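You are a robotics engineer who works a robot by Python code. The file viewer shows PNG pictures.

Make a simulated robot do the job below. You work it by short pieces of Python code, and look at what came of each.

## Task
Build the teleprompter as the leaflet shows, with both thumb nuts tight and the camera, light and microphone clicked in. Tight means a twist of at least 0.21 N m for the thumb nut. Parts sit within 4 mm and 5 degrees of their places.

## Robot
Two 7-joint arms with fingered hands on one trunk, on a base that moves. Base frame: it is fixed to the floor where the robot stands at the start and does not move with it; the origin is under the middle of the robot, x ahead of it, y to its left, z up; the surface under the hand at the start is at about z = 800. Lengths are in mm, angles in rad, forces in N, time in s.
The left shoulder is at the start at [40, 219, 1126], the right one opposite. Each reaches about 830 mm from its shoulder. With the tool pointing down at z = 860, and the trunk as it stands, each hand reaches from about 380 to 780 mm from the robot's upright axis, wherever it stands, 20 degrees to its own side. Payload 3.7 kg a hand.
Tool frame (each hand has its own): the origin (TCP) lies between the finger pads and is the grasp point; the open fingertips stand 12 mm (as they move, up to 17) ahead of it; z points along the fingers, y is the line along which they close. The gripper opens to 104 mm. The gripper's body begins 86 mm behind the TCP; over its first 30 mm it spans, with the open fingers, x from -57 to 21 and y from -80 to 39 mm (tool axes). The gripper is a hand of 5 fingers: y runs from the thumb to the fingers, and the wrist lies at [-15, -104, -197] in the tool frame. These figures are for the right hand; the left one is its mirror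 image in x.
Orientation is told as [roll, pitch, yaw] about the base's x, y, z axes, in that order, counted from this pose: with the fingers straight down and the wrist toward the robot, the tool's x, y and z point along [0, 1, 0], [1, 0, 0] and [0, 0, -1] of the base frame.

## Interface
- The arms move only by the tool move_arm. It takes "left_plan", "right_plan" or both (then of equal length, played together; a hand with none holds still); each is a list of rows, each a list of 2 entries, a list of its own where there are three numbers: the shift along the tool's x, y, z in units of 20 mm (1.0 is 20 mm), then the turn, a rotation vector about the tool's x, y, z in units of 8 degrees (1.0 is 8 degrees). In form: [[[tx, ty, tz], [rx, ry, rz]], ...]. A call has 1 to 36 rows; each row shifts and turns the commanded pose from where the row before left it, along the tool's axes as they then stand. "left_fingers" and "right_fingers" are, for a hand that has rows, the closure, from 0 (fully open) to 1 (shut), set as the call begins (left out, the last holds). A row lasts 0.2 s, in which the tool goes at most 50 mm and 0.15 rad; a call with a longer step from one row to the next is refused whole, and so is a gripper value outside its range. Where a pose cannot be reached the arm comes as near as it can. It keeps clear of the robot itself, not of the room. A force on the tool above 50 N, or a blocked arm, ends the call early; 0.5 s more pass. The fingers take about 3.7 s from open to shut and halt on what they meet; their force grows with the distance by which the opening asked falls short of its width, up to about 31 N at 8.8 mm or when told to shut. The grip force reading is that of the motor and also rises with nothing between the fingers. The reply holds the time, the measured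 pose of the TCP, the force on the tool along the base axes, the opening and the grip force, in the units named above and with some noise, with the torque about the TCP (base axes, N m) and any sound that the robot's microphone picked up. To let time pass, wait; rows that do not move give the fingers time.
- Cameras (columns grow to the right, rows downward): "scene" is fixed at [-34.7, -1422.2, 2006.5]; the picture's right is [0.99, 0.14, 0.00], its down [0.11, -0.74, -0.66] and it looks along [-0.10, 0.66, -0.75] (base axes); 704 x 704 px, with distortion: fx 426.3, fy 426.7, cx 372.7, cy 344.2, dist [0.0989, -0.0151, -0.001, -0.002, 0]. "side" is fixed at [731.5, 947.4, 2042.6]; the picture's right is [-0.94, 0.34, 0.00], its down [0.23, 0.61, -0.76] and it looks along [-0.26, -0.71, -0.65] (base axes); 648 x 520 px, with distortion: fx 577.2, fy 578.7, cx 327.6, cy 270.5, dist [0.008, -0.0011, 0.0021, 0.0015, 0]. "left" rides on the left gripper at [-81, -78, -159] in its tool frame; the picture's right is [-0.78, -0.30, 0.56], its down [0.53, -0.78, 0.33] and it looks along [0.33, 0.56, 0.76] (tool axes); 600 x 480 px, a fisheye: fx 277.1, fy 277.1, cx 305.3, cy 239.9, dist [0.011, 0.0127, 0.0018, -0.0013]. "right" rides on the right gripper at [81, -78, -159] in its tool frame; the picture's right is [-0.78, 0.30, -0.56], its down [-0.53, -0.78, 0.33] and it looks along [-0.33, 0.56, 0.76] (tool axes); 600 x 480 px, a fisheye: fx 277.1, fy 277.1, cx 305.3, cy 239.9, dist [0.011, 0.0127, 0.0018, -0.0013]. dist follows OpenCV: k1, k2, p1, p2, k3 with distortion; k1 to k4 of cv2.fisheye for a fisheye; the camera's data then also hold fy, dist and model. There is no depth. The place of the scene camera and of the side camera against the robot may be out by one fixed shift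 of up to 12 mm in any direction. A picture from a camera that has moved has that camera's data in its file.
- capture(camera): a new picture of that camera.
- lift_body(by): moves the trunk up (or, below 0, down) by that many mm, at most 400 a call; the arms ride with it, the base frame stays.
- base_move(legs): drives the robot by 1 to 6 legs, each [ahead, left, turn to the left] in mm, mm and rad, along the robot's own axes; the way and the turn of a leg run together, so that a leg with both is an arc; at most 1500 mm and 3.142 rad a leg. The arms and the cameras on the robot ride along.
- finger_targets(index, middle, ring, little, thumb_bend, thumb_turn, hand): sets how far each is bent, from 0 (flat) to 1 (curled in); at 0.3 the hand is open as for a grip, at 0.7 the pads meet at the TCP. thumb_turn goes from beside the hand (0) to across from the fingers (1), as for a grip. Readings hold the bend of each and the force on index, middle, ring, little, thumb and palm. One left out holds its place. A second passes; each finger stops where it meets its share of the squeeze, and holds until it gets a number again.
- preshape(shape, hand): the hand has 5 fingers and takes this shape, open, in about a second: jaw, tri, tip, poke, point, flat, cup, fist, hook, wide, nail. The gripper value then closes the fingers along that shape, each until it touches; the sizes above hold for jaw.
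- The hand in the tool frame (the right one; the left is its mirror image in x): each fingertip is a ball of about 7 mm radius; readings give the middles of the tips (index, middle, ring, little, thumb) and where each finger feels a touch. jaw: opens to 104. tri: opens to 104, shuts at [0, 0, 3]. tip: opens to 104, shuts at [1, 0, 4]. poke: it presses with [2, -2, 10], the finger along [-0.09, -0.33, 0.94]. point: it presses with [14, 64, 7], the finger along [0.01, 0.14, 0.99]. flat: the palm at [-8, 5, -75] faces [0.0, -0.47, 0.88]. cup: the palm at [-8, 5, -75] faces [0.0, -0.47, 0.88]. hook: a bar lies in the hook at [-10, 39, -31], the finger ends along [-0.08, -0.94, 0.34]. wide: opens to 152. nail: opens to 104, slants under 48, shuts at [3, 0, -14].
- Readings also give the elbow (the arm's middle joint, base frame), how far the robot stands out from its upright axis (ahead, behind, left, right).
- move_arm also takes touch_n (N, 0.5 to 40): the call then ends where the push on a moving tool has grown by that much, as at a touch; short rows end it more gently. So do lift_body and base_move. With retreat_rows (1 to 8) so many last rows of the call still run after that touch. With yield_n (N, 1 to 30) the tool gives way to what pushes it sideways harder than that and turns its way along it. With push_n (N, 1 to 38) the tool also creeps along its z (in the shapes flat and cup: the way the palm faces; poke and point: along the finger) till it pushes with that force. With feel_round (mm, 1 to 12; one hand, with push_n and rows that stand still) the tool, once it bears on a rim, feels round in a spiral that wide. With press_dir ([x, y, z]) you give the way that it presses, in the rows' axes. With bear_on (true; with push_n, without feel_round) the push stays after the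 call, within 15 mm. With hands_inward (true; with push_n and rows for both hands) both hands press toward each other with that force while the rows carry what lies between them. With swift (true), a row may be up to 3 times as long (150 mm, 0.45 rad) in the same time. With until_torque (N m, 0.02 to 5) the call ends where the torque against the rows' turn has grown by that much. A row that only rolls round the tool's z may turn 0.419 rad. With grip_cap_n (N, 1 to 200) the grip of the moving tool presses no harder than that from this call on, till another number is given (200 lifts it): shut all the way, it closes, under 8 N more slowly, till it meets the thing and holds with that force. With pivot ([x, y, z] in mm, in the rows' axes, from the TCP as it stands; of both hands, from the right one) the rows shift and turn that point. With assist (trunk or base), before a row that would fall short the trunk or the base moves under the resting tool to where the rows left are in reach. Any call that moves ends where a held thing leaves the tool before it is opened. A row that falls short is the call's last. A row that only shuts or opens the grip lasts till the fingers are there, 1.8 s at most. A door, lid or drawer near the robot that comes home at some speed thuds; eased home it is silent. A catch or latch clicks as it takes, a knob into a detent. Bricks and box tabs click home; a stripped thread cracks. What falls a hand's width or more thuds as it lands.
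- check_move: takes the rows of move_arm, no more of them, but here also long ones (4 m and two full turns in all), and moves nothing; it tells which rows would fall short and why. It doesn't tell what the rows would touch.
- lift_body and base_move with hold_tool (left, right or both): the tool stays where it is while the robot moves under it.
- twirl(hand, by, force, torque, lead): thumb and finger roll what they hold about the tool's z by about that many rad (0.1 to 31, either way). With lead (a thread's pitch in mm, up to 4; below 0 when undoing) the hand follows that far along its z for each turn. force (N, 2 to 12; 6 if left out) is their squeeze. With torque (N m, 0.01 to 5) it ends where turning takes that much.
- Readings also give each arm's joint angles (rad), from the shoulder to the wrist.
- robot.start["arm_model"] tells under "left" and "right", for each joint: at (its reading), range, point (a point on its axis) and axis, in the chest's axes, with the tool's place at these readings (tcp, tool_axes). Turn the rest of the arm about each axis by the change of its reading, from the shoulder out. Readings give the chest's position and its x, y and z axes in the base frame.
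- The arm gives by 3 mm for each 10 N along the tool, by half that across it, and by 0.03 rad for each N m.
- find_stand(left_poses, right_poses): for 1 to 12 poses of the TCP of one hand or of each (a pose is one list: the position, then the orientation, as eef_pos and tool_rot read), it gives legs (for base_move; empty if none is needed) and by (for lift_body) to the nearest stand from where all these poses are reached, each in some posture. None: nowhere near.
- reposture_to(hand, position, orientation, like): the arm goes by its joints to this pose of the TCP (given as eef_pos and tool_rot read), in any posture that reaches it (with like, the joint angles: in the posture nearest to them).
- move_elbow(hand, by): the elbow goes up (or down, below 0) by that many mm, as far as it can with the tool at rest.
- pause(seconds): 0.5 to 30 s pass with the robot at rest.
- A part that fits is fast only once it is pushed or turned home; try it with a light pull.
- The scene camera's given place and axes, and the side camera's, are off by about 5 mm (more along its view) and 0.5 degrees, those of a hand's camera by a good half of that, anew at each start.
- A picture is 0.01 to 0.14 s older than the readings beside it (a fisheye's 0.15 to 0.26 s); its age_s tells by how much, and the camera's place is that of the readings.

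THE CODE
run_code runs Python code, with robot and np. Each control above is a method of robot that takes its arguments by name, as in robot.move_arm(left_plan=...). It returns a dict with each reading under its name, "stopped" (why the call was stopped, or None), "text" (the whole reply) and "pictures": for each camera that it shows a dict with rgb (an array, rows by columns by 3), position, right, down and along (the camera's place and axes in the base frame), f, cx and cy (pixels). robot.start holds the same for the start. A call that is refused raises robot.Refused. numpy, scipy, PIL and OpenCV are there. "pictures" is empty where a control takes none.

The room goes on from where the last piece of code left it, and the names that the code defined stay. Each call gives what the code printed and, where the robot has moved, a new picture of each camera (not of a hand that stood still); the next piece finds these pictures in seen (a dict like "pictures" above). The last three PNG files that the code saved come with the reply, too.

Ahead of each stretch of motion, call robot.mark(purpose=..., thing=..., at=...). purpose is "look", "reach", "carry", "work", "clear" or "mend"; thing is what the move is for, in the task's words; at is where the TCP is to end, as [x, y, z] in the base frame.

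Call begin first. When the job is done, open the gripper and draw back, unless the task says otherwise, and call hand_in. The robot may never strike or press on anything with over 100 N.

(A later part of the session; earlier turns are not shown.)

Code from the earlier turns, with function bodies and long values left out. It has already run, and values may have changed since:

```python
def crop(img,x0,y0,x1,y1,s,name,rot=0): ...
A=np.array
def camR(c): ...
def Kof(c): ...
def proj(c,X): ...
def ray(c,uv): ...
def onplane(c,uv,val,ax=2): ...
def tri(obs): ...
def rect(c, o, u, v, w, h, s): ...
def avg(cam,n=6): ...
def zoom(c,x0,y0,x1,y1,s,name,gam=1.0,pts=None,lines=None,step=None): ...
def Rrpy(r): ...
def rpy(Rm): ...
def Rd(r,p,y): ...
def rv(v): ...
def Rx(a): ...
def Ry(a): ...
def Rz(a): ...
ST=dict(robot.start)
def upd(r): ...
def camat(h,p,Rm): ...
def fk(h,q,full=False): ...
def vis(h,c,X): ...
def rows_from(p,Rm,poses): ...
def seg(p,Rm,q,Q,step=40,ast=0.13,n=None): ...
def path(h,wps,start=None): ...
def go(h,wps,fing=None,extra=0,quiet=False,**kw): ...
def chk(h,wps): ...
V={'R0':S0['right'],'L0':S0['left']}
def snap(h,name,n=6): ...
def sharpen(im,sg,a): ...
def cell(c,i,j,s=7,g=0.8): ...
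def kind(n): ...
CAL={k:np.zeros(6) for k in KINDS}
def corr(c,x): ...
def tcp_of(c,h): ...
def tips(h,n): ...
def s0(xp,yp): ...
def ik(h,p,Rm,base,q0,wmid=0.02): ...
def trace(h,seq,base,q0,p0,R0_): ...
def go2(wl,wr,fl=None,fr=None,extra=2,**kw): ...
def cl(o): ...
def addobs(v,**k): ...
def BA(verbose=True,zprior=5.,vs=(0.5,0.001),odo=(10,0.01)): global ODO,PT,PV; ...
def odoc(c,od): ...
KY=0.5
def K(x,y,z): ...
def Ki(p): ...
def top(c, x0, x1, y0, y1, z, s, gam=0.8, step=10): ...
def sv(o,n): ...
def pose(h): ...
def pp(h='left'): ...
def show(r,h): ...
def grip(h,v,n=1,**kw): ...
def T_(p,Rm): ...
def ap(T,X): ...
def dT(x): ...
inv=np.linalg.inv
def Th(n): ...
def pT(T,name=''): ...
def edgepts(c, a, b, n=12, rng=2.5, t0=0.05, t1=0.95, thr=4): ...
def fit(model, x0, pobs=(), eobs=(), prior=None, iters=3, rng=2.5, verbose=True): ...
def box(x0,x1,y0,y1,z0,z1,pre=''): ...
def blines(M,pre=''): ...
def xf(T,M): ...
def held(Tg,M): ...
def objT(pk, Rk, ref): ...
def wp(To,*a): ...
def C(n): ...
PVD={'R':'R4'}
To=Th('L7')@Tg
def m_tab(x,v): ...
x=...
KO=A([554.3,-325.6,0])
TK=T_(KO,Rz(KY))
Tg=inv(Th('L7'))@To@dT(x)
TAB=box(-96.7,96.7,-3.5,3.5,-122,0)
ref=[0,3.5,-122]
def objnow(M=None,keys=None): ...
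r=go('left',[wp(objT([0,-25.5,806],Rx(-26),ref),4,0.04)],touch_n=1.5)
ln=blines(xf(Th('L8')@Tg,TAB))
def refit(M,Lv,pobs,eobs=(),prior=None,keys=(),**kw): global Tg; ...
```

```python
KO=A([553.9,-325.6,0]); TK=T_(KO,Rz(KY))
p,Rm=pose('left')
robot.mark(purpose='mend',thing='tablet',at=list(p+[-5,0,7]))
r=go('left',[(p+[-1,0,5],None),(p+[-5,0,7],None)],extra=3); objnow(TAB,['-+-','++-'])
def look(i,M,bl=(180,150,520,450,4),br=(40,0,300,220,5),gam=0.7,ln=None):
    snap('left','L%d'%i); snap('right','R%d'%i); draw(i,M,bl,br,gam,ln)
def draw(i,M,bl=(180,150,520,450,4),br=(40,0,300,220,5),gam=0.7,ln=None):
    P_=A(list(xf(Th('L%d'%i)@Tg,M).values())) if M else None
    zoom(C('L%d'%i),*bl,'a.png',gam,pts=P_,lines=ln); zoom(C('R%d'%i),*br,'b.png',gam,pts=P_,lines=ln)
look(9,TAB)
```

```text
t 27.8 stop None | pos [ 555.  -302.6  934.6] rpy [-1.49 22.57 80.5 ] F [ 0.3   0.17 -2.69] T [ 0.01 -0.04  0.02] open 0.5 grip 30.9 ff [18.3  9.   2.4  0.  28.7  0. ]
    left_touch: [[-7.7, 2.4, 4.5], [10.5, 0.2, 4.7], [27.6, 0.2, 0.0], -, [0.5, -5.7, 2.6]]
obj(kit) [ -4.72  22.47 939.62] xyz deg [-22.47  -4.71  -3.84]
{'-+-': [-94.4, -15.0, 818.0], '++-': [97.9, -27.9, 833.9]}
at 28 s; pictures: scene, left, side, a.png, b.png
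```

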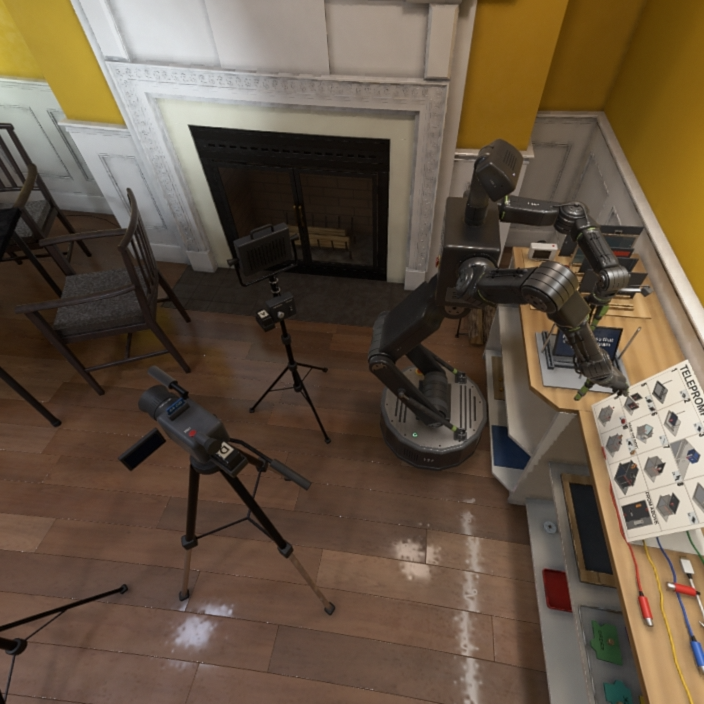

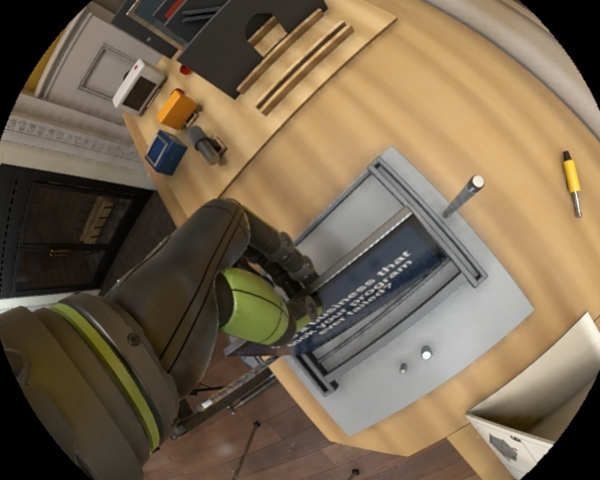

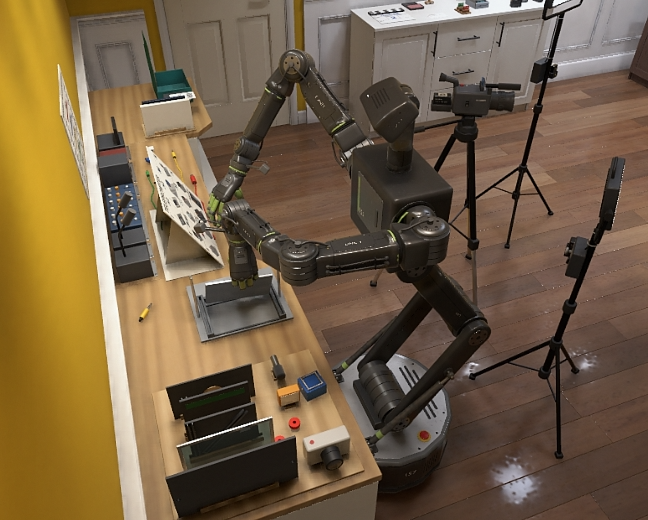

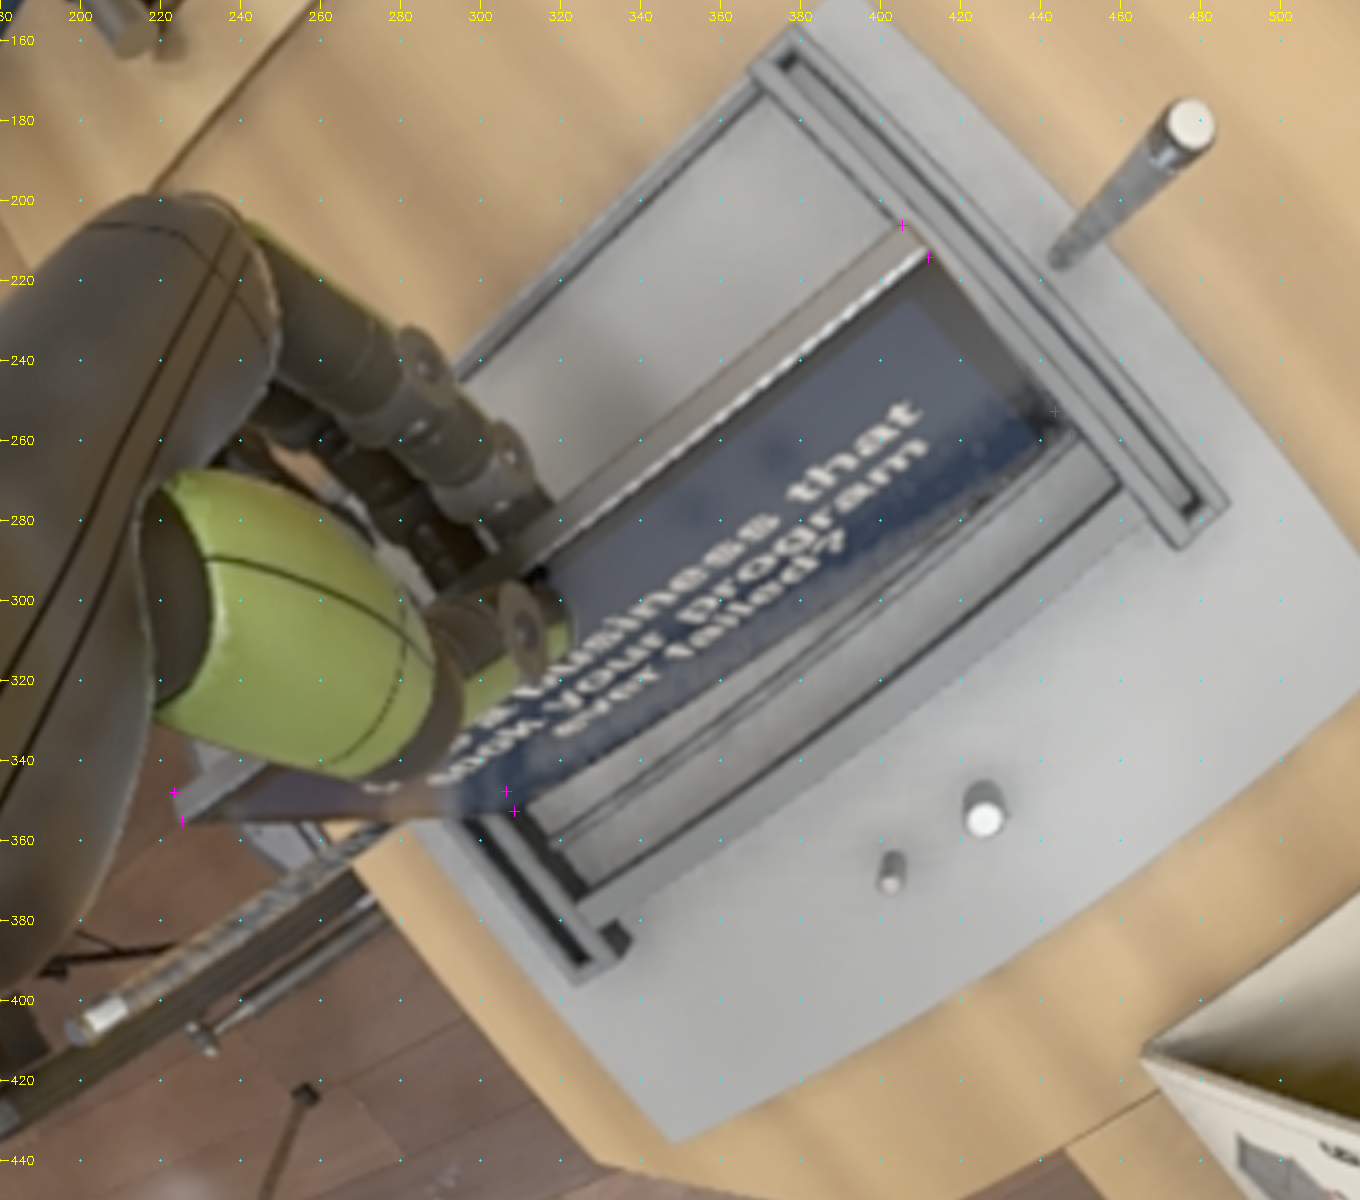

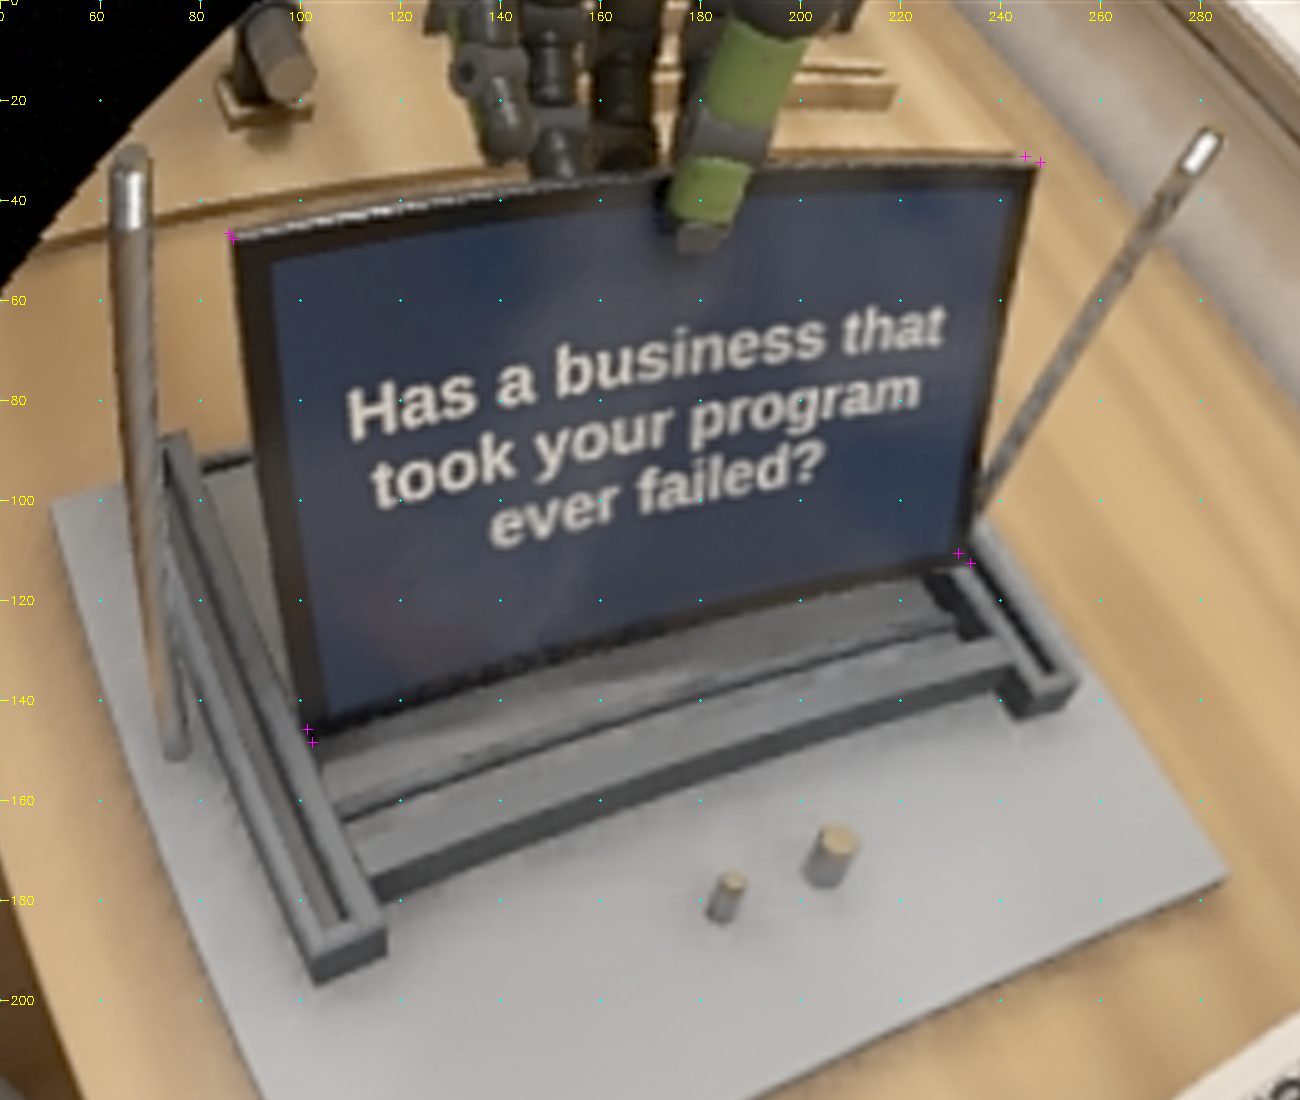

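```python
refit(TAB,'L9',[('L9','+-+',(411.9,213.5)),('L9','+++',(406,206.2)),('L9','+--',(448,258)),('L9','---',(308.5,353)),('L9','--+',(225.5,355.7)),('R9','--+',(86.5,48)),('R9','+-+',(247.3,33)),('R9','---',(102.5,148.5)),('R9','+--',(233.5,113))],keys=['-+-','++-'])
robot.mark(purpose='carry',thing='tablet',at=list(K(3,25,920)))
r=go('left',[wp(objT([-0.8,-22,818],Rx(-24),ref),6,0.035)],touch_n=2.5,extra=1); objnow(TAB,['-+-','++-'])
if not r['stopped']:
    r=go('left',[wp(objT([-0.3,-24.5,806],Rx(-26),ref),3,0.04)],touch_n=2.0); objnow(TAB,['-+-','++-'])
look(10,TAB)
```

```text
pt res [0.3, 0.3, 0.6, 0.1, 0.3, 0.4, 0.5, 0.2, 0.2]
sd [0.147, 0.235, 0.245, 0.003, 0.002, 0.002]
in hand [ 5.06 -2.6  -3.58] xyz deg [-179.79    5.06  175.88]
kit [ -4.49  22.39 939.18] xyz deg [-22.51  -4.42  -3.67]
{'-+-': [-94.7, -15.4, 818.0], '++-': [97.7, -27.7, 832.9]}
t 28.8 stop None | pos [ 558.1 -300.8  926.3] rpy [ 2.98 24.87 85.6 ] F [ 0.2 -0.5 -3.7] T [ 0.06 -0.04  0.06] open 0.1 grip 31.1 ff [17.7  7.8  2.8  0.  27.   0. ]
    left_touch: [[-6.8, 2.4, 3.8], [10.4, 0.6, 4.2], [26.6, -0.8, 0.3], -, [0.4, -5.5, 1.7]]
obj(kit) [  0.15  24.04 930.64] xyz deg [-24.34  -0.16  -0.3 ]
{'-+-': [-96.5, -22.5, 817.8], '++-': [96.9, -23.6, 818.3]}
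t 30.3 stop stopped in row 5 (left hand): the force on the tool changed by as much as was asked; the commanded pose now lies on the row's line, as far along as the tool got | pos [ 558.6 -301.3  919.9] rpy [ 3.09 25.67 86.23] F [ 0.7  0.3 -1.2] T [ 0.   -0.05  0.03] open 0.1 grip 31.4 ff [17.7  7.8  3.   0.  27.4  0.1]
    left_touch: [[-7.0, 1.6, 4.0], [10.4, 1.1, 3.7], [27.4, -1.8, 0.2], -, [-0.3, -7.0, 3.1]]
    stopped in row 5 (left hand): the force on the tool changed by as much as was asked; the commanded pose now lies on the row's line, as far along as the tool got
obj(kit) [ -1.28  25.59 923.83] xyz deg [-25.28   0.07   0.18]
{'-+-': [-98.0, -23.6, 812.1], '++-': [95.4, -23.1, 811.9]}
at 30 s; pictures: scene, left, side, a.png, b.png
```

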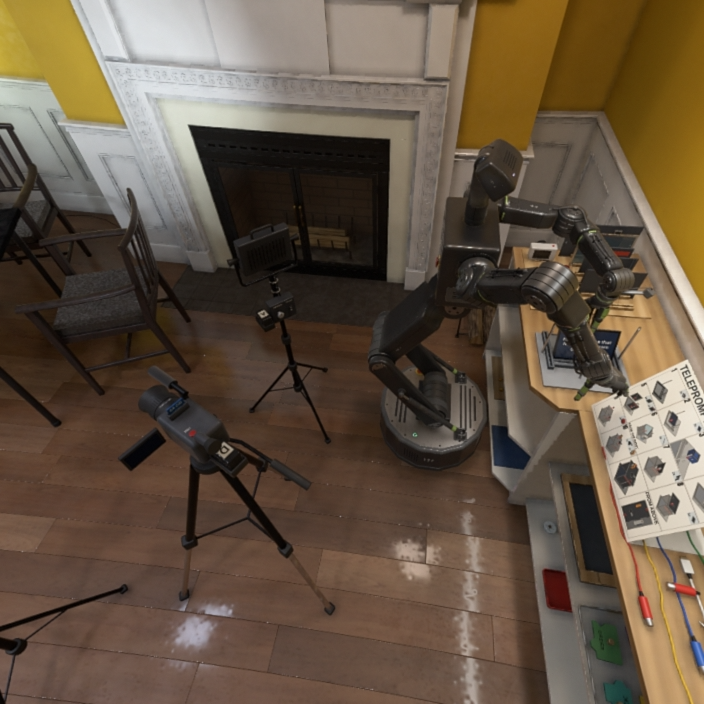

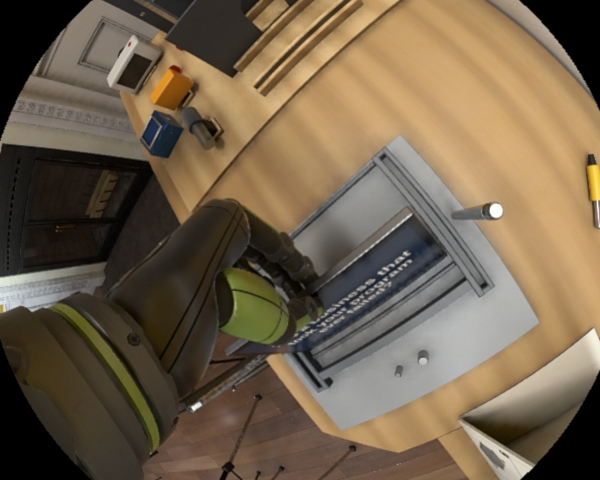

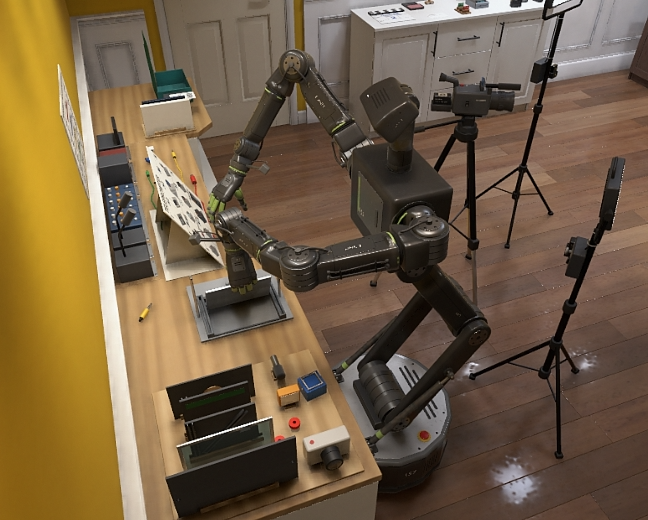

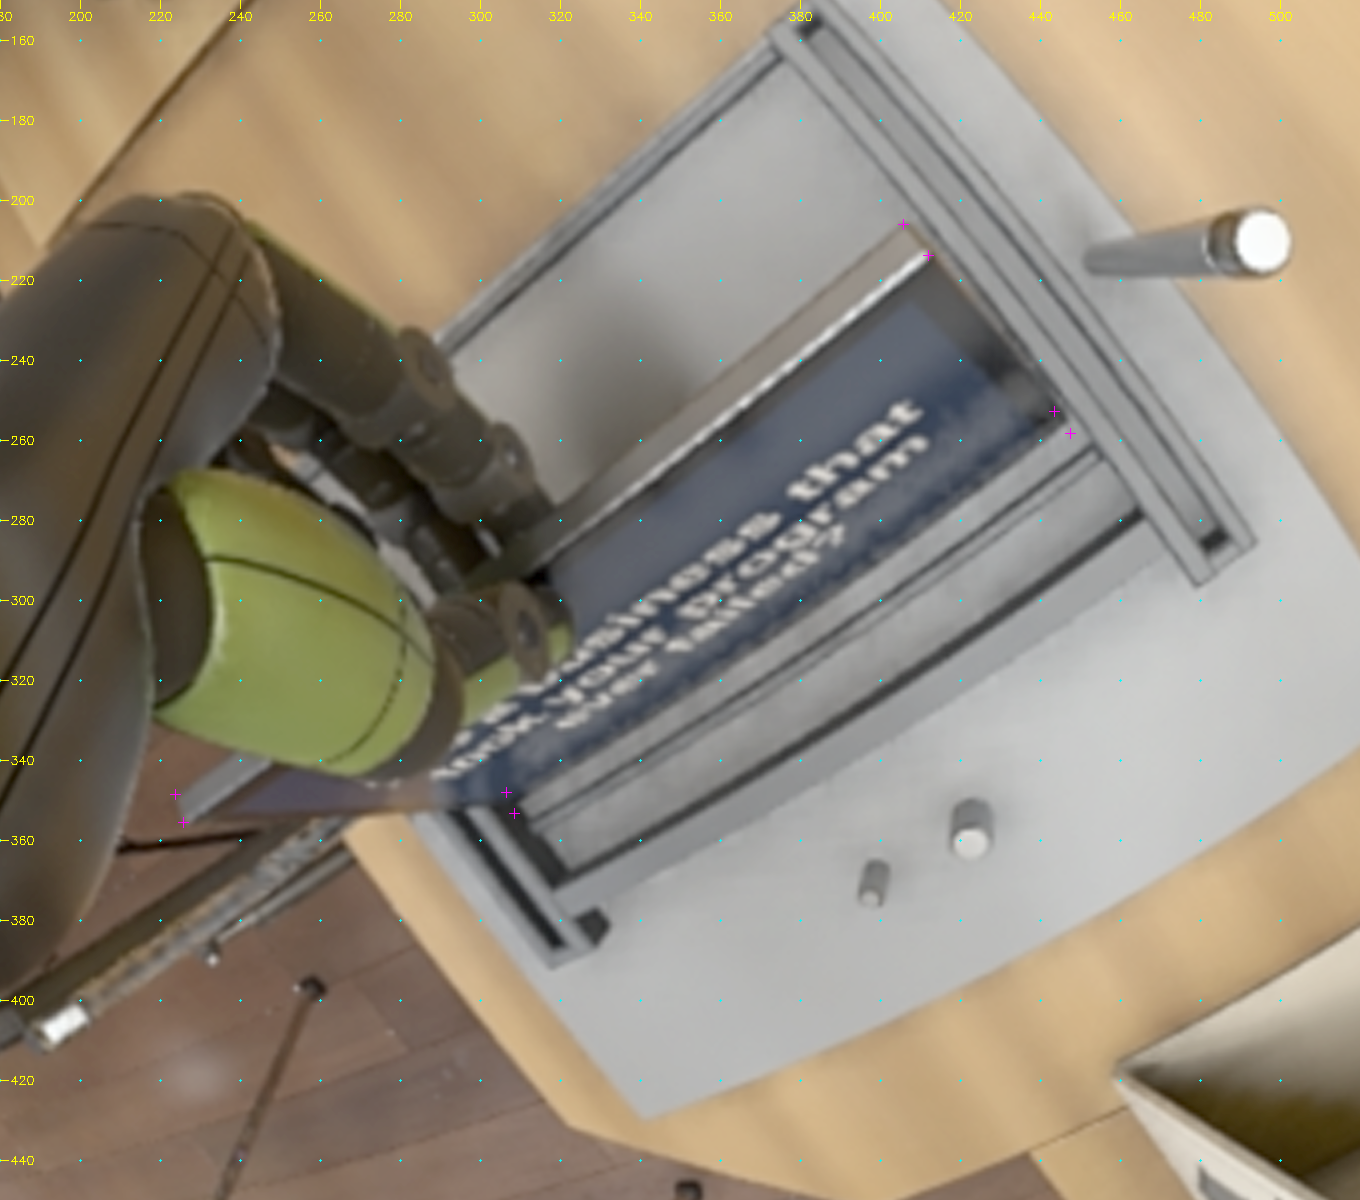

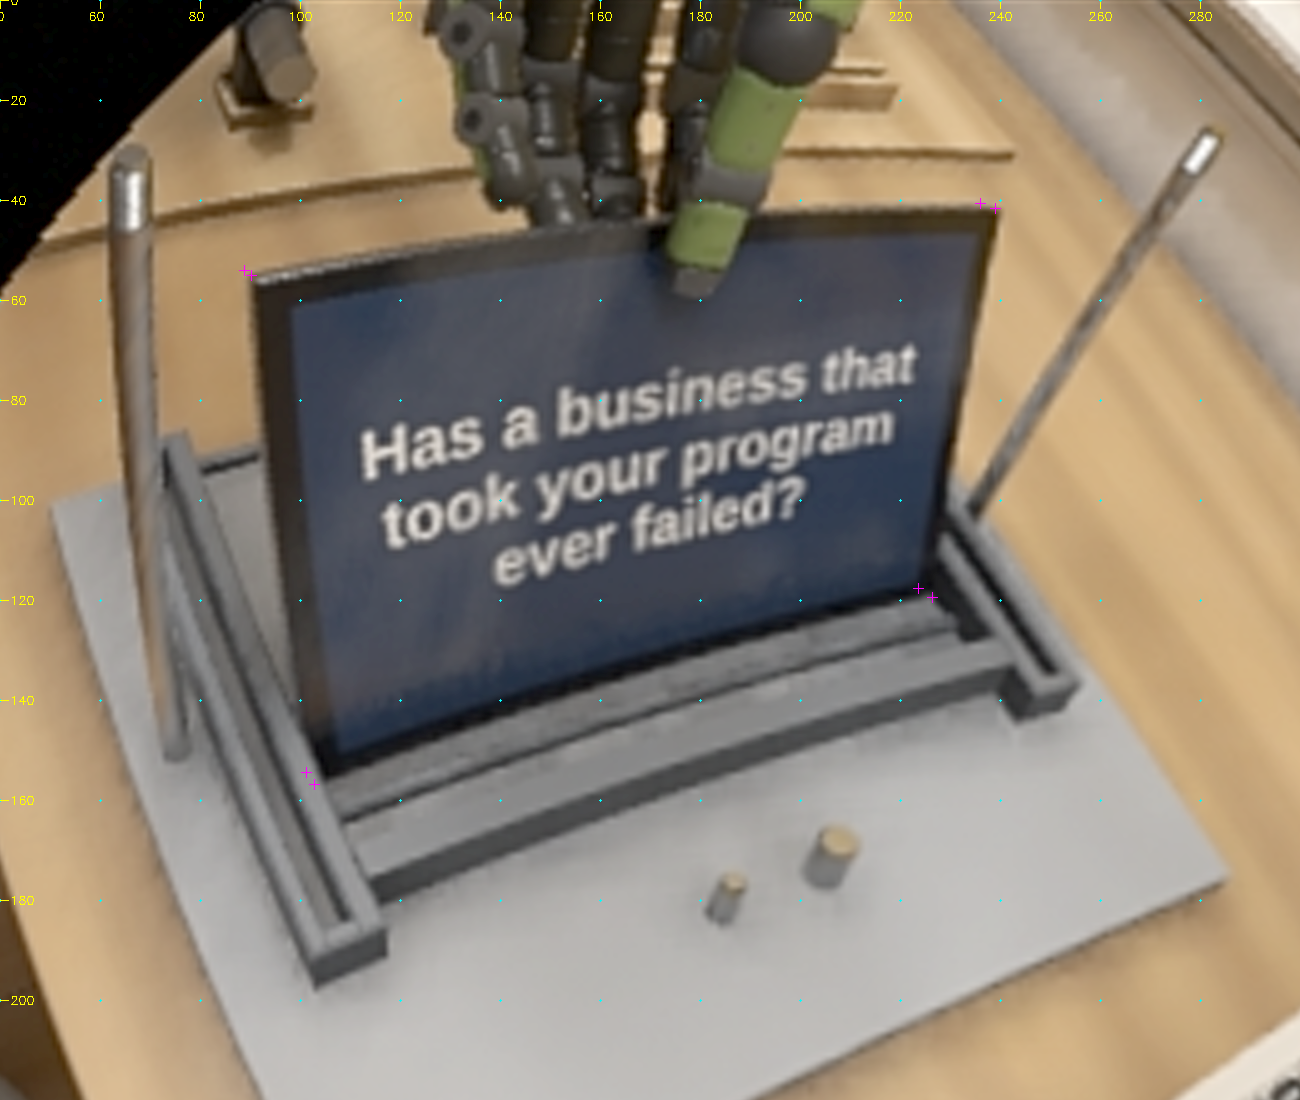

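```python
W=[wp(objT([-0.5,y,811.3],Rx(-t),ref),10,0.1,1) for t,y in zip([29,33,37,40],[-25,-26.5,-28,-29.3])]
r=go('left',W,extra=2); objnow(TAB,['-+-','++-'])
r=upd(robot.finger_targets(hand='left',thumb_bend=0.5,little=0.45)); show(r,'left'); print(r['left_fingertips'],r['left_bend'])
def tipsK(h='left'):
    p,Rm=pose(h); t=Ki(p+A(ST[h+'_fingertips'])@Rm.T); print('tips(kit)',t.round(1).tolist()); return t
tipsK(); look(11,TAB)
```

```text
t 31.6 stop None | pos [ 557.6 -281.2  901.7] rpy [ 1.26 41.02 85.03] F [ 0.54  0.8  -0.53] T [ 0.01 -0.03  0.02] open 0.2 grip 31.1 ff [18.   7.8  2.9  0.  27.7  0. ]
    left_touch: [[-6.3, 1.6, 4.8], [10.2, 0.5, 4.2], [27.2, -0.6, 0.1], -, [0.2, -6.4, 3.3]]
obj(kit) [  0.31  45.72 906.92] xyz deg [-40.54  -0.15   0.12]
{'-+-': [-96.0, -31.1, 811.7], '++-': [97.4, -30.7, 812.2]}
t 33.5 stop None | pos [ 558.6 -280.6  900.9] rpy [ 1.43 41.02 84.86] F [ 0.24  0.63 -0.46] T [-0.01  0.01 -0.01] open 24.9 grip 0.0 ff [0.7 0.4 0.  0.1 0.1 0. ]
    left_touch: [[-6.8, 0.7, 3.7], [9.6, -0.5, 2.9], -, -, -]
[[-6.5, 6.2, 4.1], [9.5, 6.5, 3.3], [26.7, 5.5, -0.4], [42.6, 41.8, -11.9], [1.8, -32.1, 2.8]] [0.7, 0.71, 0.71, 0.44, 0.58, 1.0]
tips(kit) [[10.5, 46.2, 892.4], [-5.3, 48.7, 893.1], [-22.1, 52.3, 896.9], [-34.3, 88.9, 882.1], [-0.4, 19.2, 918.7]]
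at 35 s; pictures: scene, left, side, a.png, b.png
```

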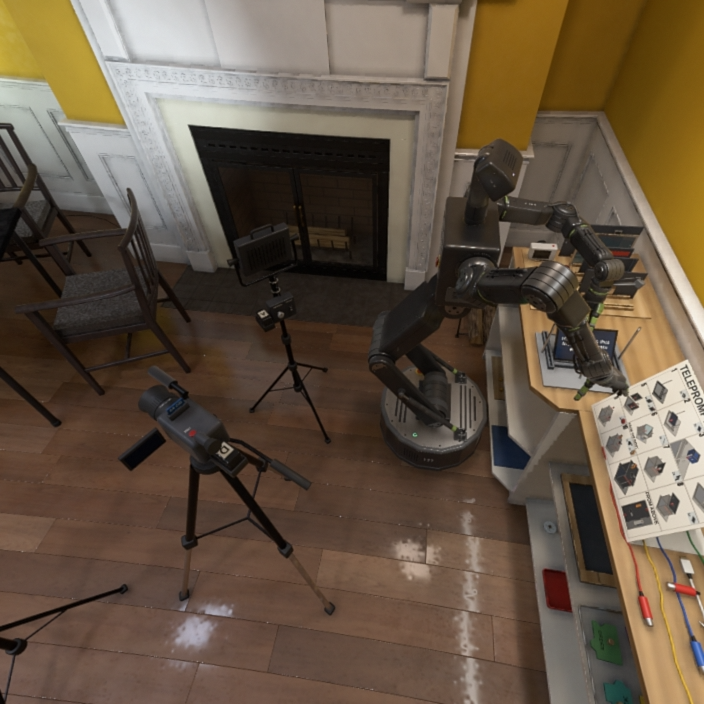

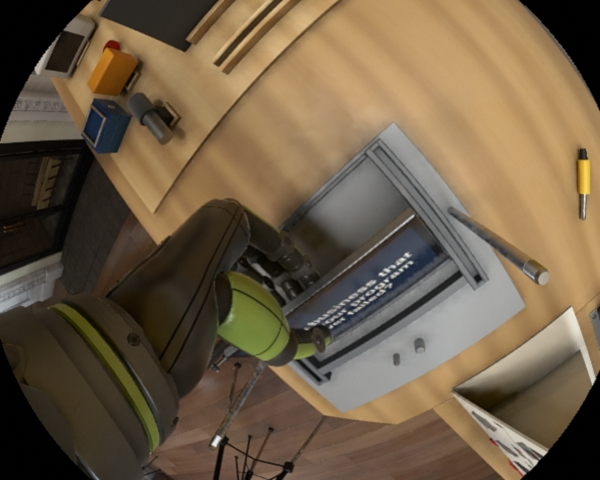

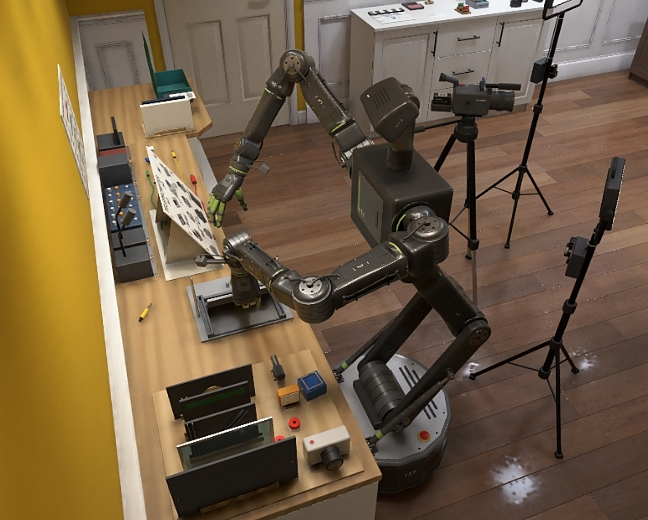

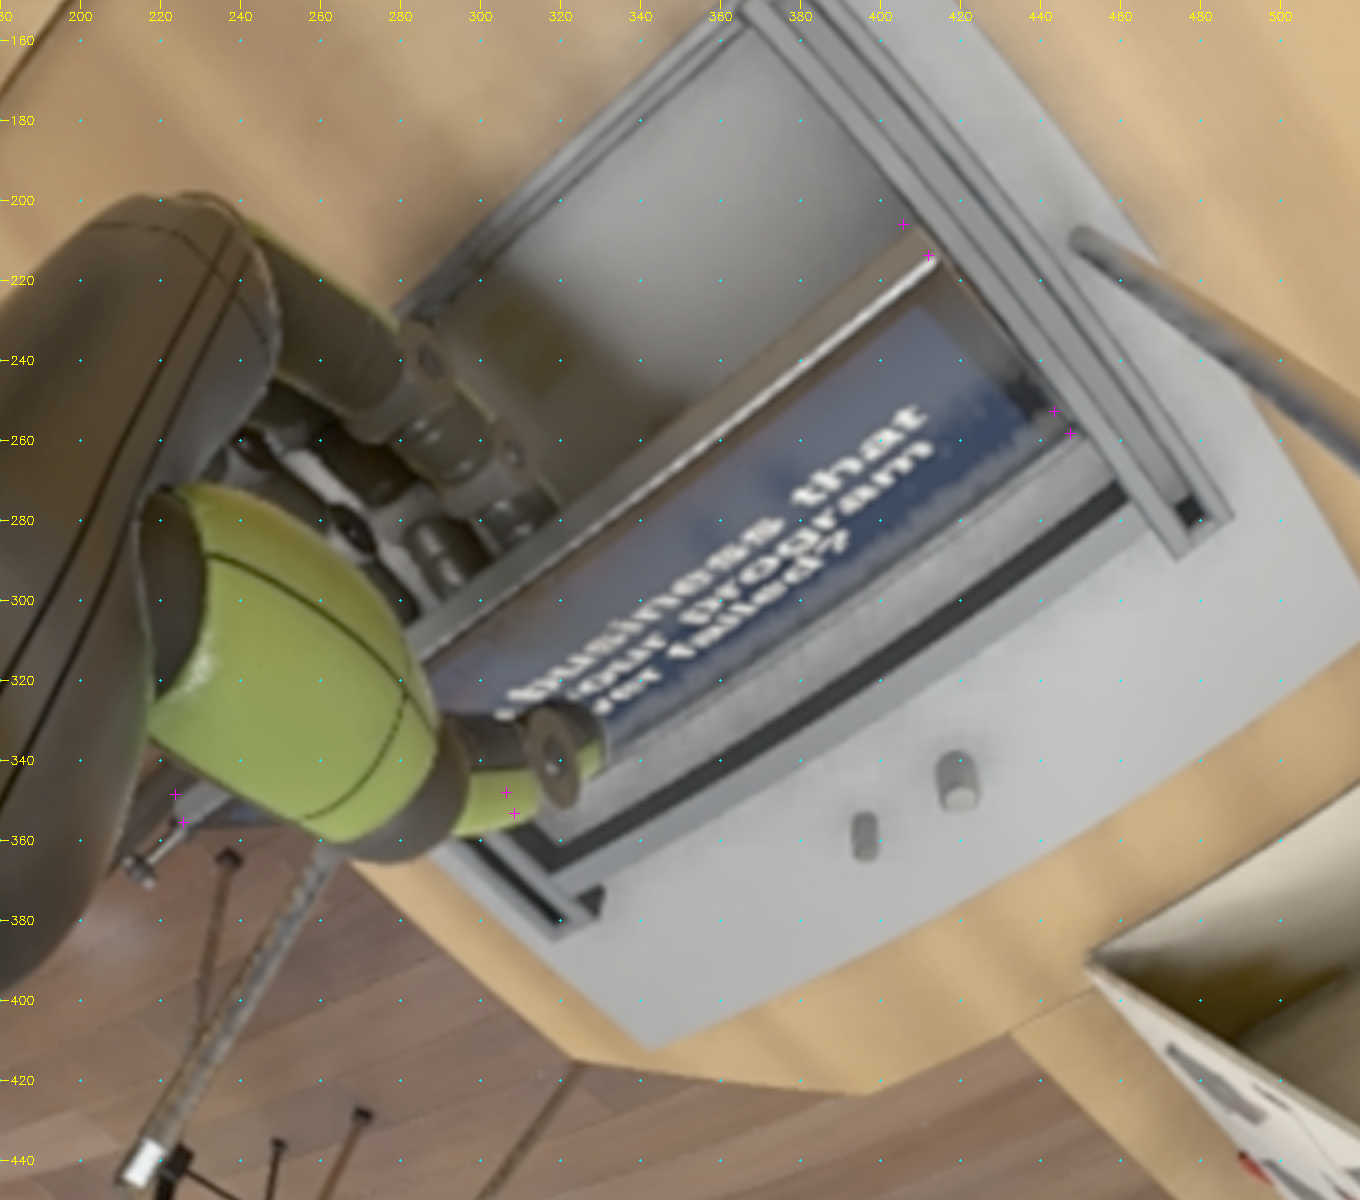

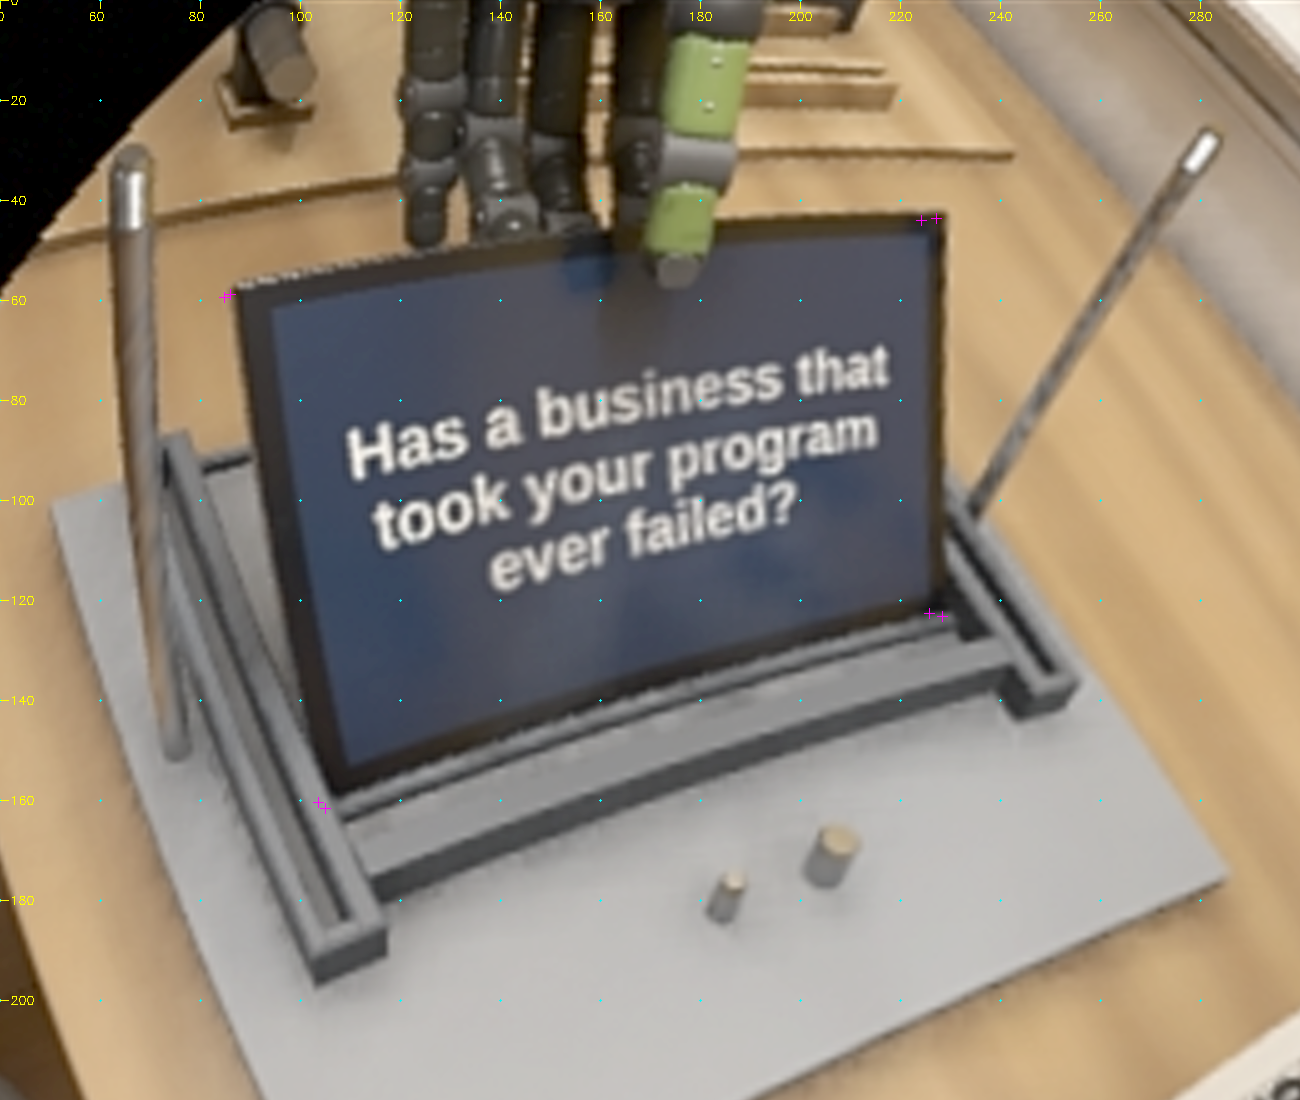

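```python
p,Rm=pose('left'); it=A([-6.6,6.3,4.0])
W=[]
for s in np.linspace(0,1,10)[1:]:
    a=np.radians(47.2+(6.3-47.2)*s); rad=111.5+3*s; c0=A([-29.5-3.5*s,810.5])
    tp=K(10.2,c0[0]+rad*np.cos(a),c0[1]+rad*np.sin(a)); Q=Rx(6*s)@Rm
    W.append((tp-Q@it,Q,20,0.1,1))
r=go('left',W,extra=2); tipsK(); look(12,None,bl=(200,100,600,440,3.5))
```

```text
t 38.0 stop None | pos [ 558.1 -247.4  830.5] rpy [ 2.23 34.95 85.37] F [-0.38  1.15 -1.52] T [-0.03  0.01 -0.01] open 24.8 grip 0.9 ff [0.3 0.1 1.2 0.  0.  0. ]
    left_touch: [[-7.2, 5.4, -7.9], -, [28.2, 1.5, -3.8], -, -]
tips(kit) [[11.1, 79.8, 823.1], [-4.5, 81.6, 825.3], [-21.8, 85.5, 827.0], [-33.5, 123.5, 817.5], [0.2, 50.2, 846.4]]
at 38 s; pictures: scene, left, side, a.png, b.png
```

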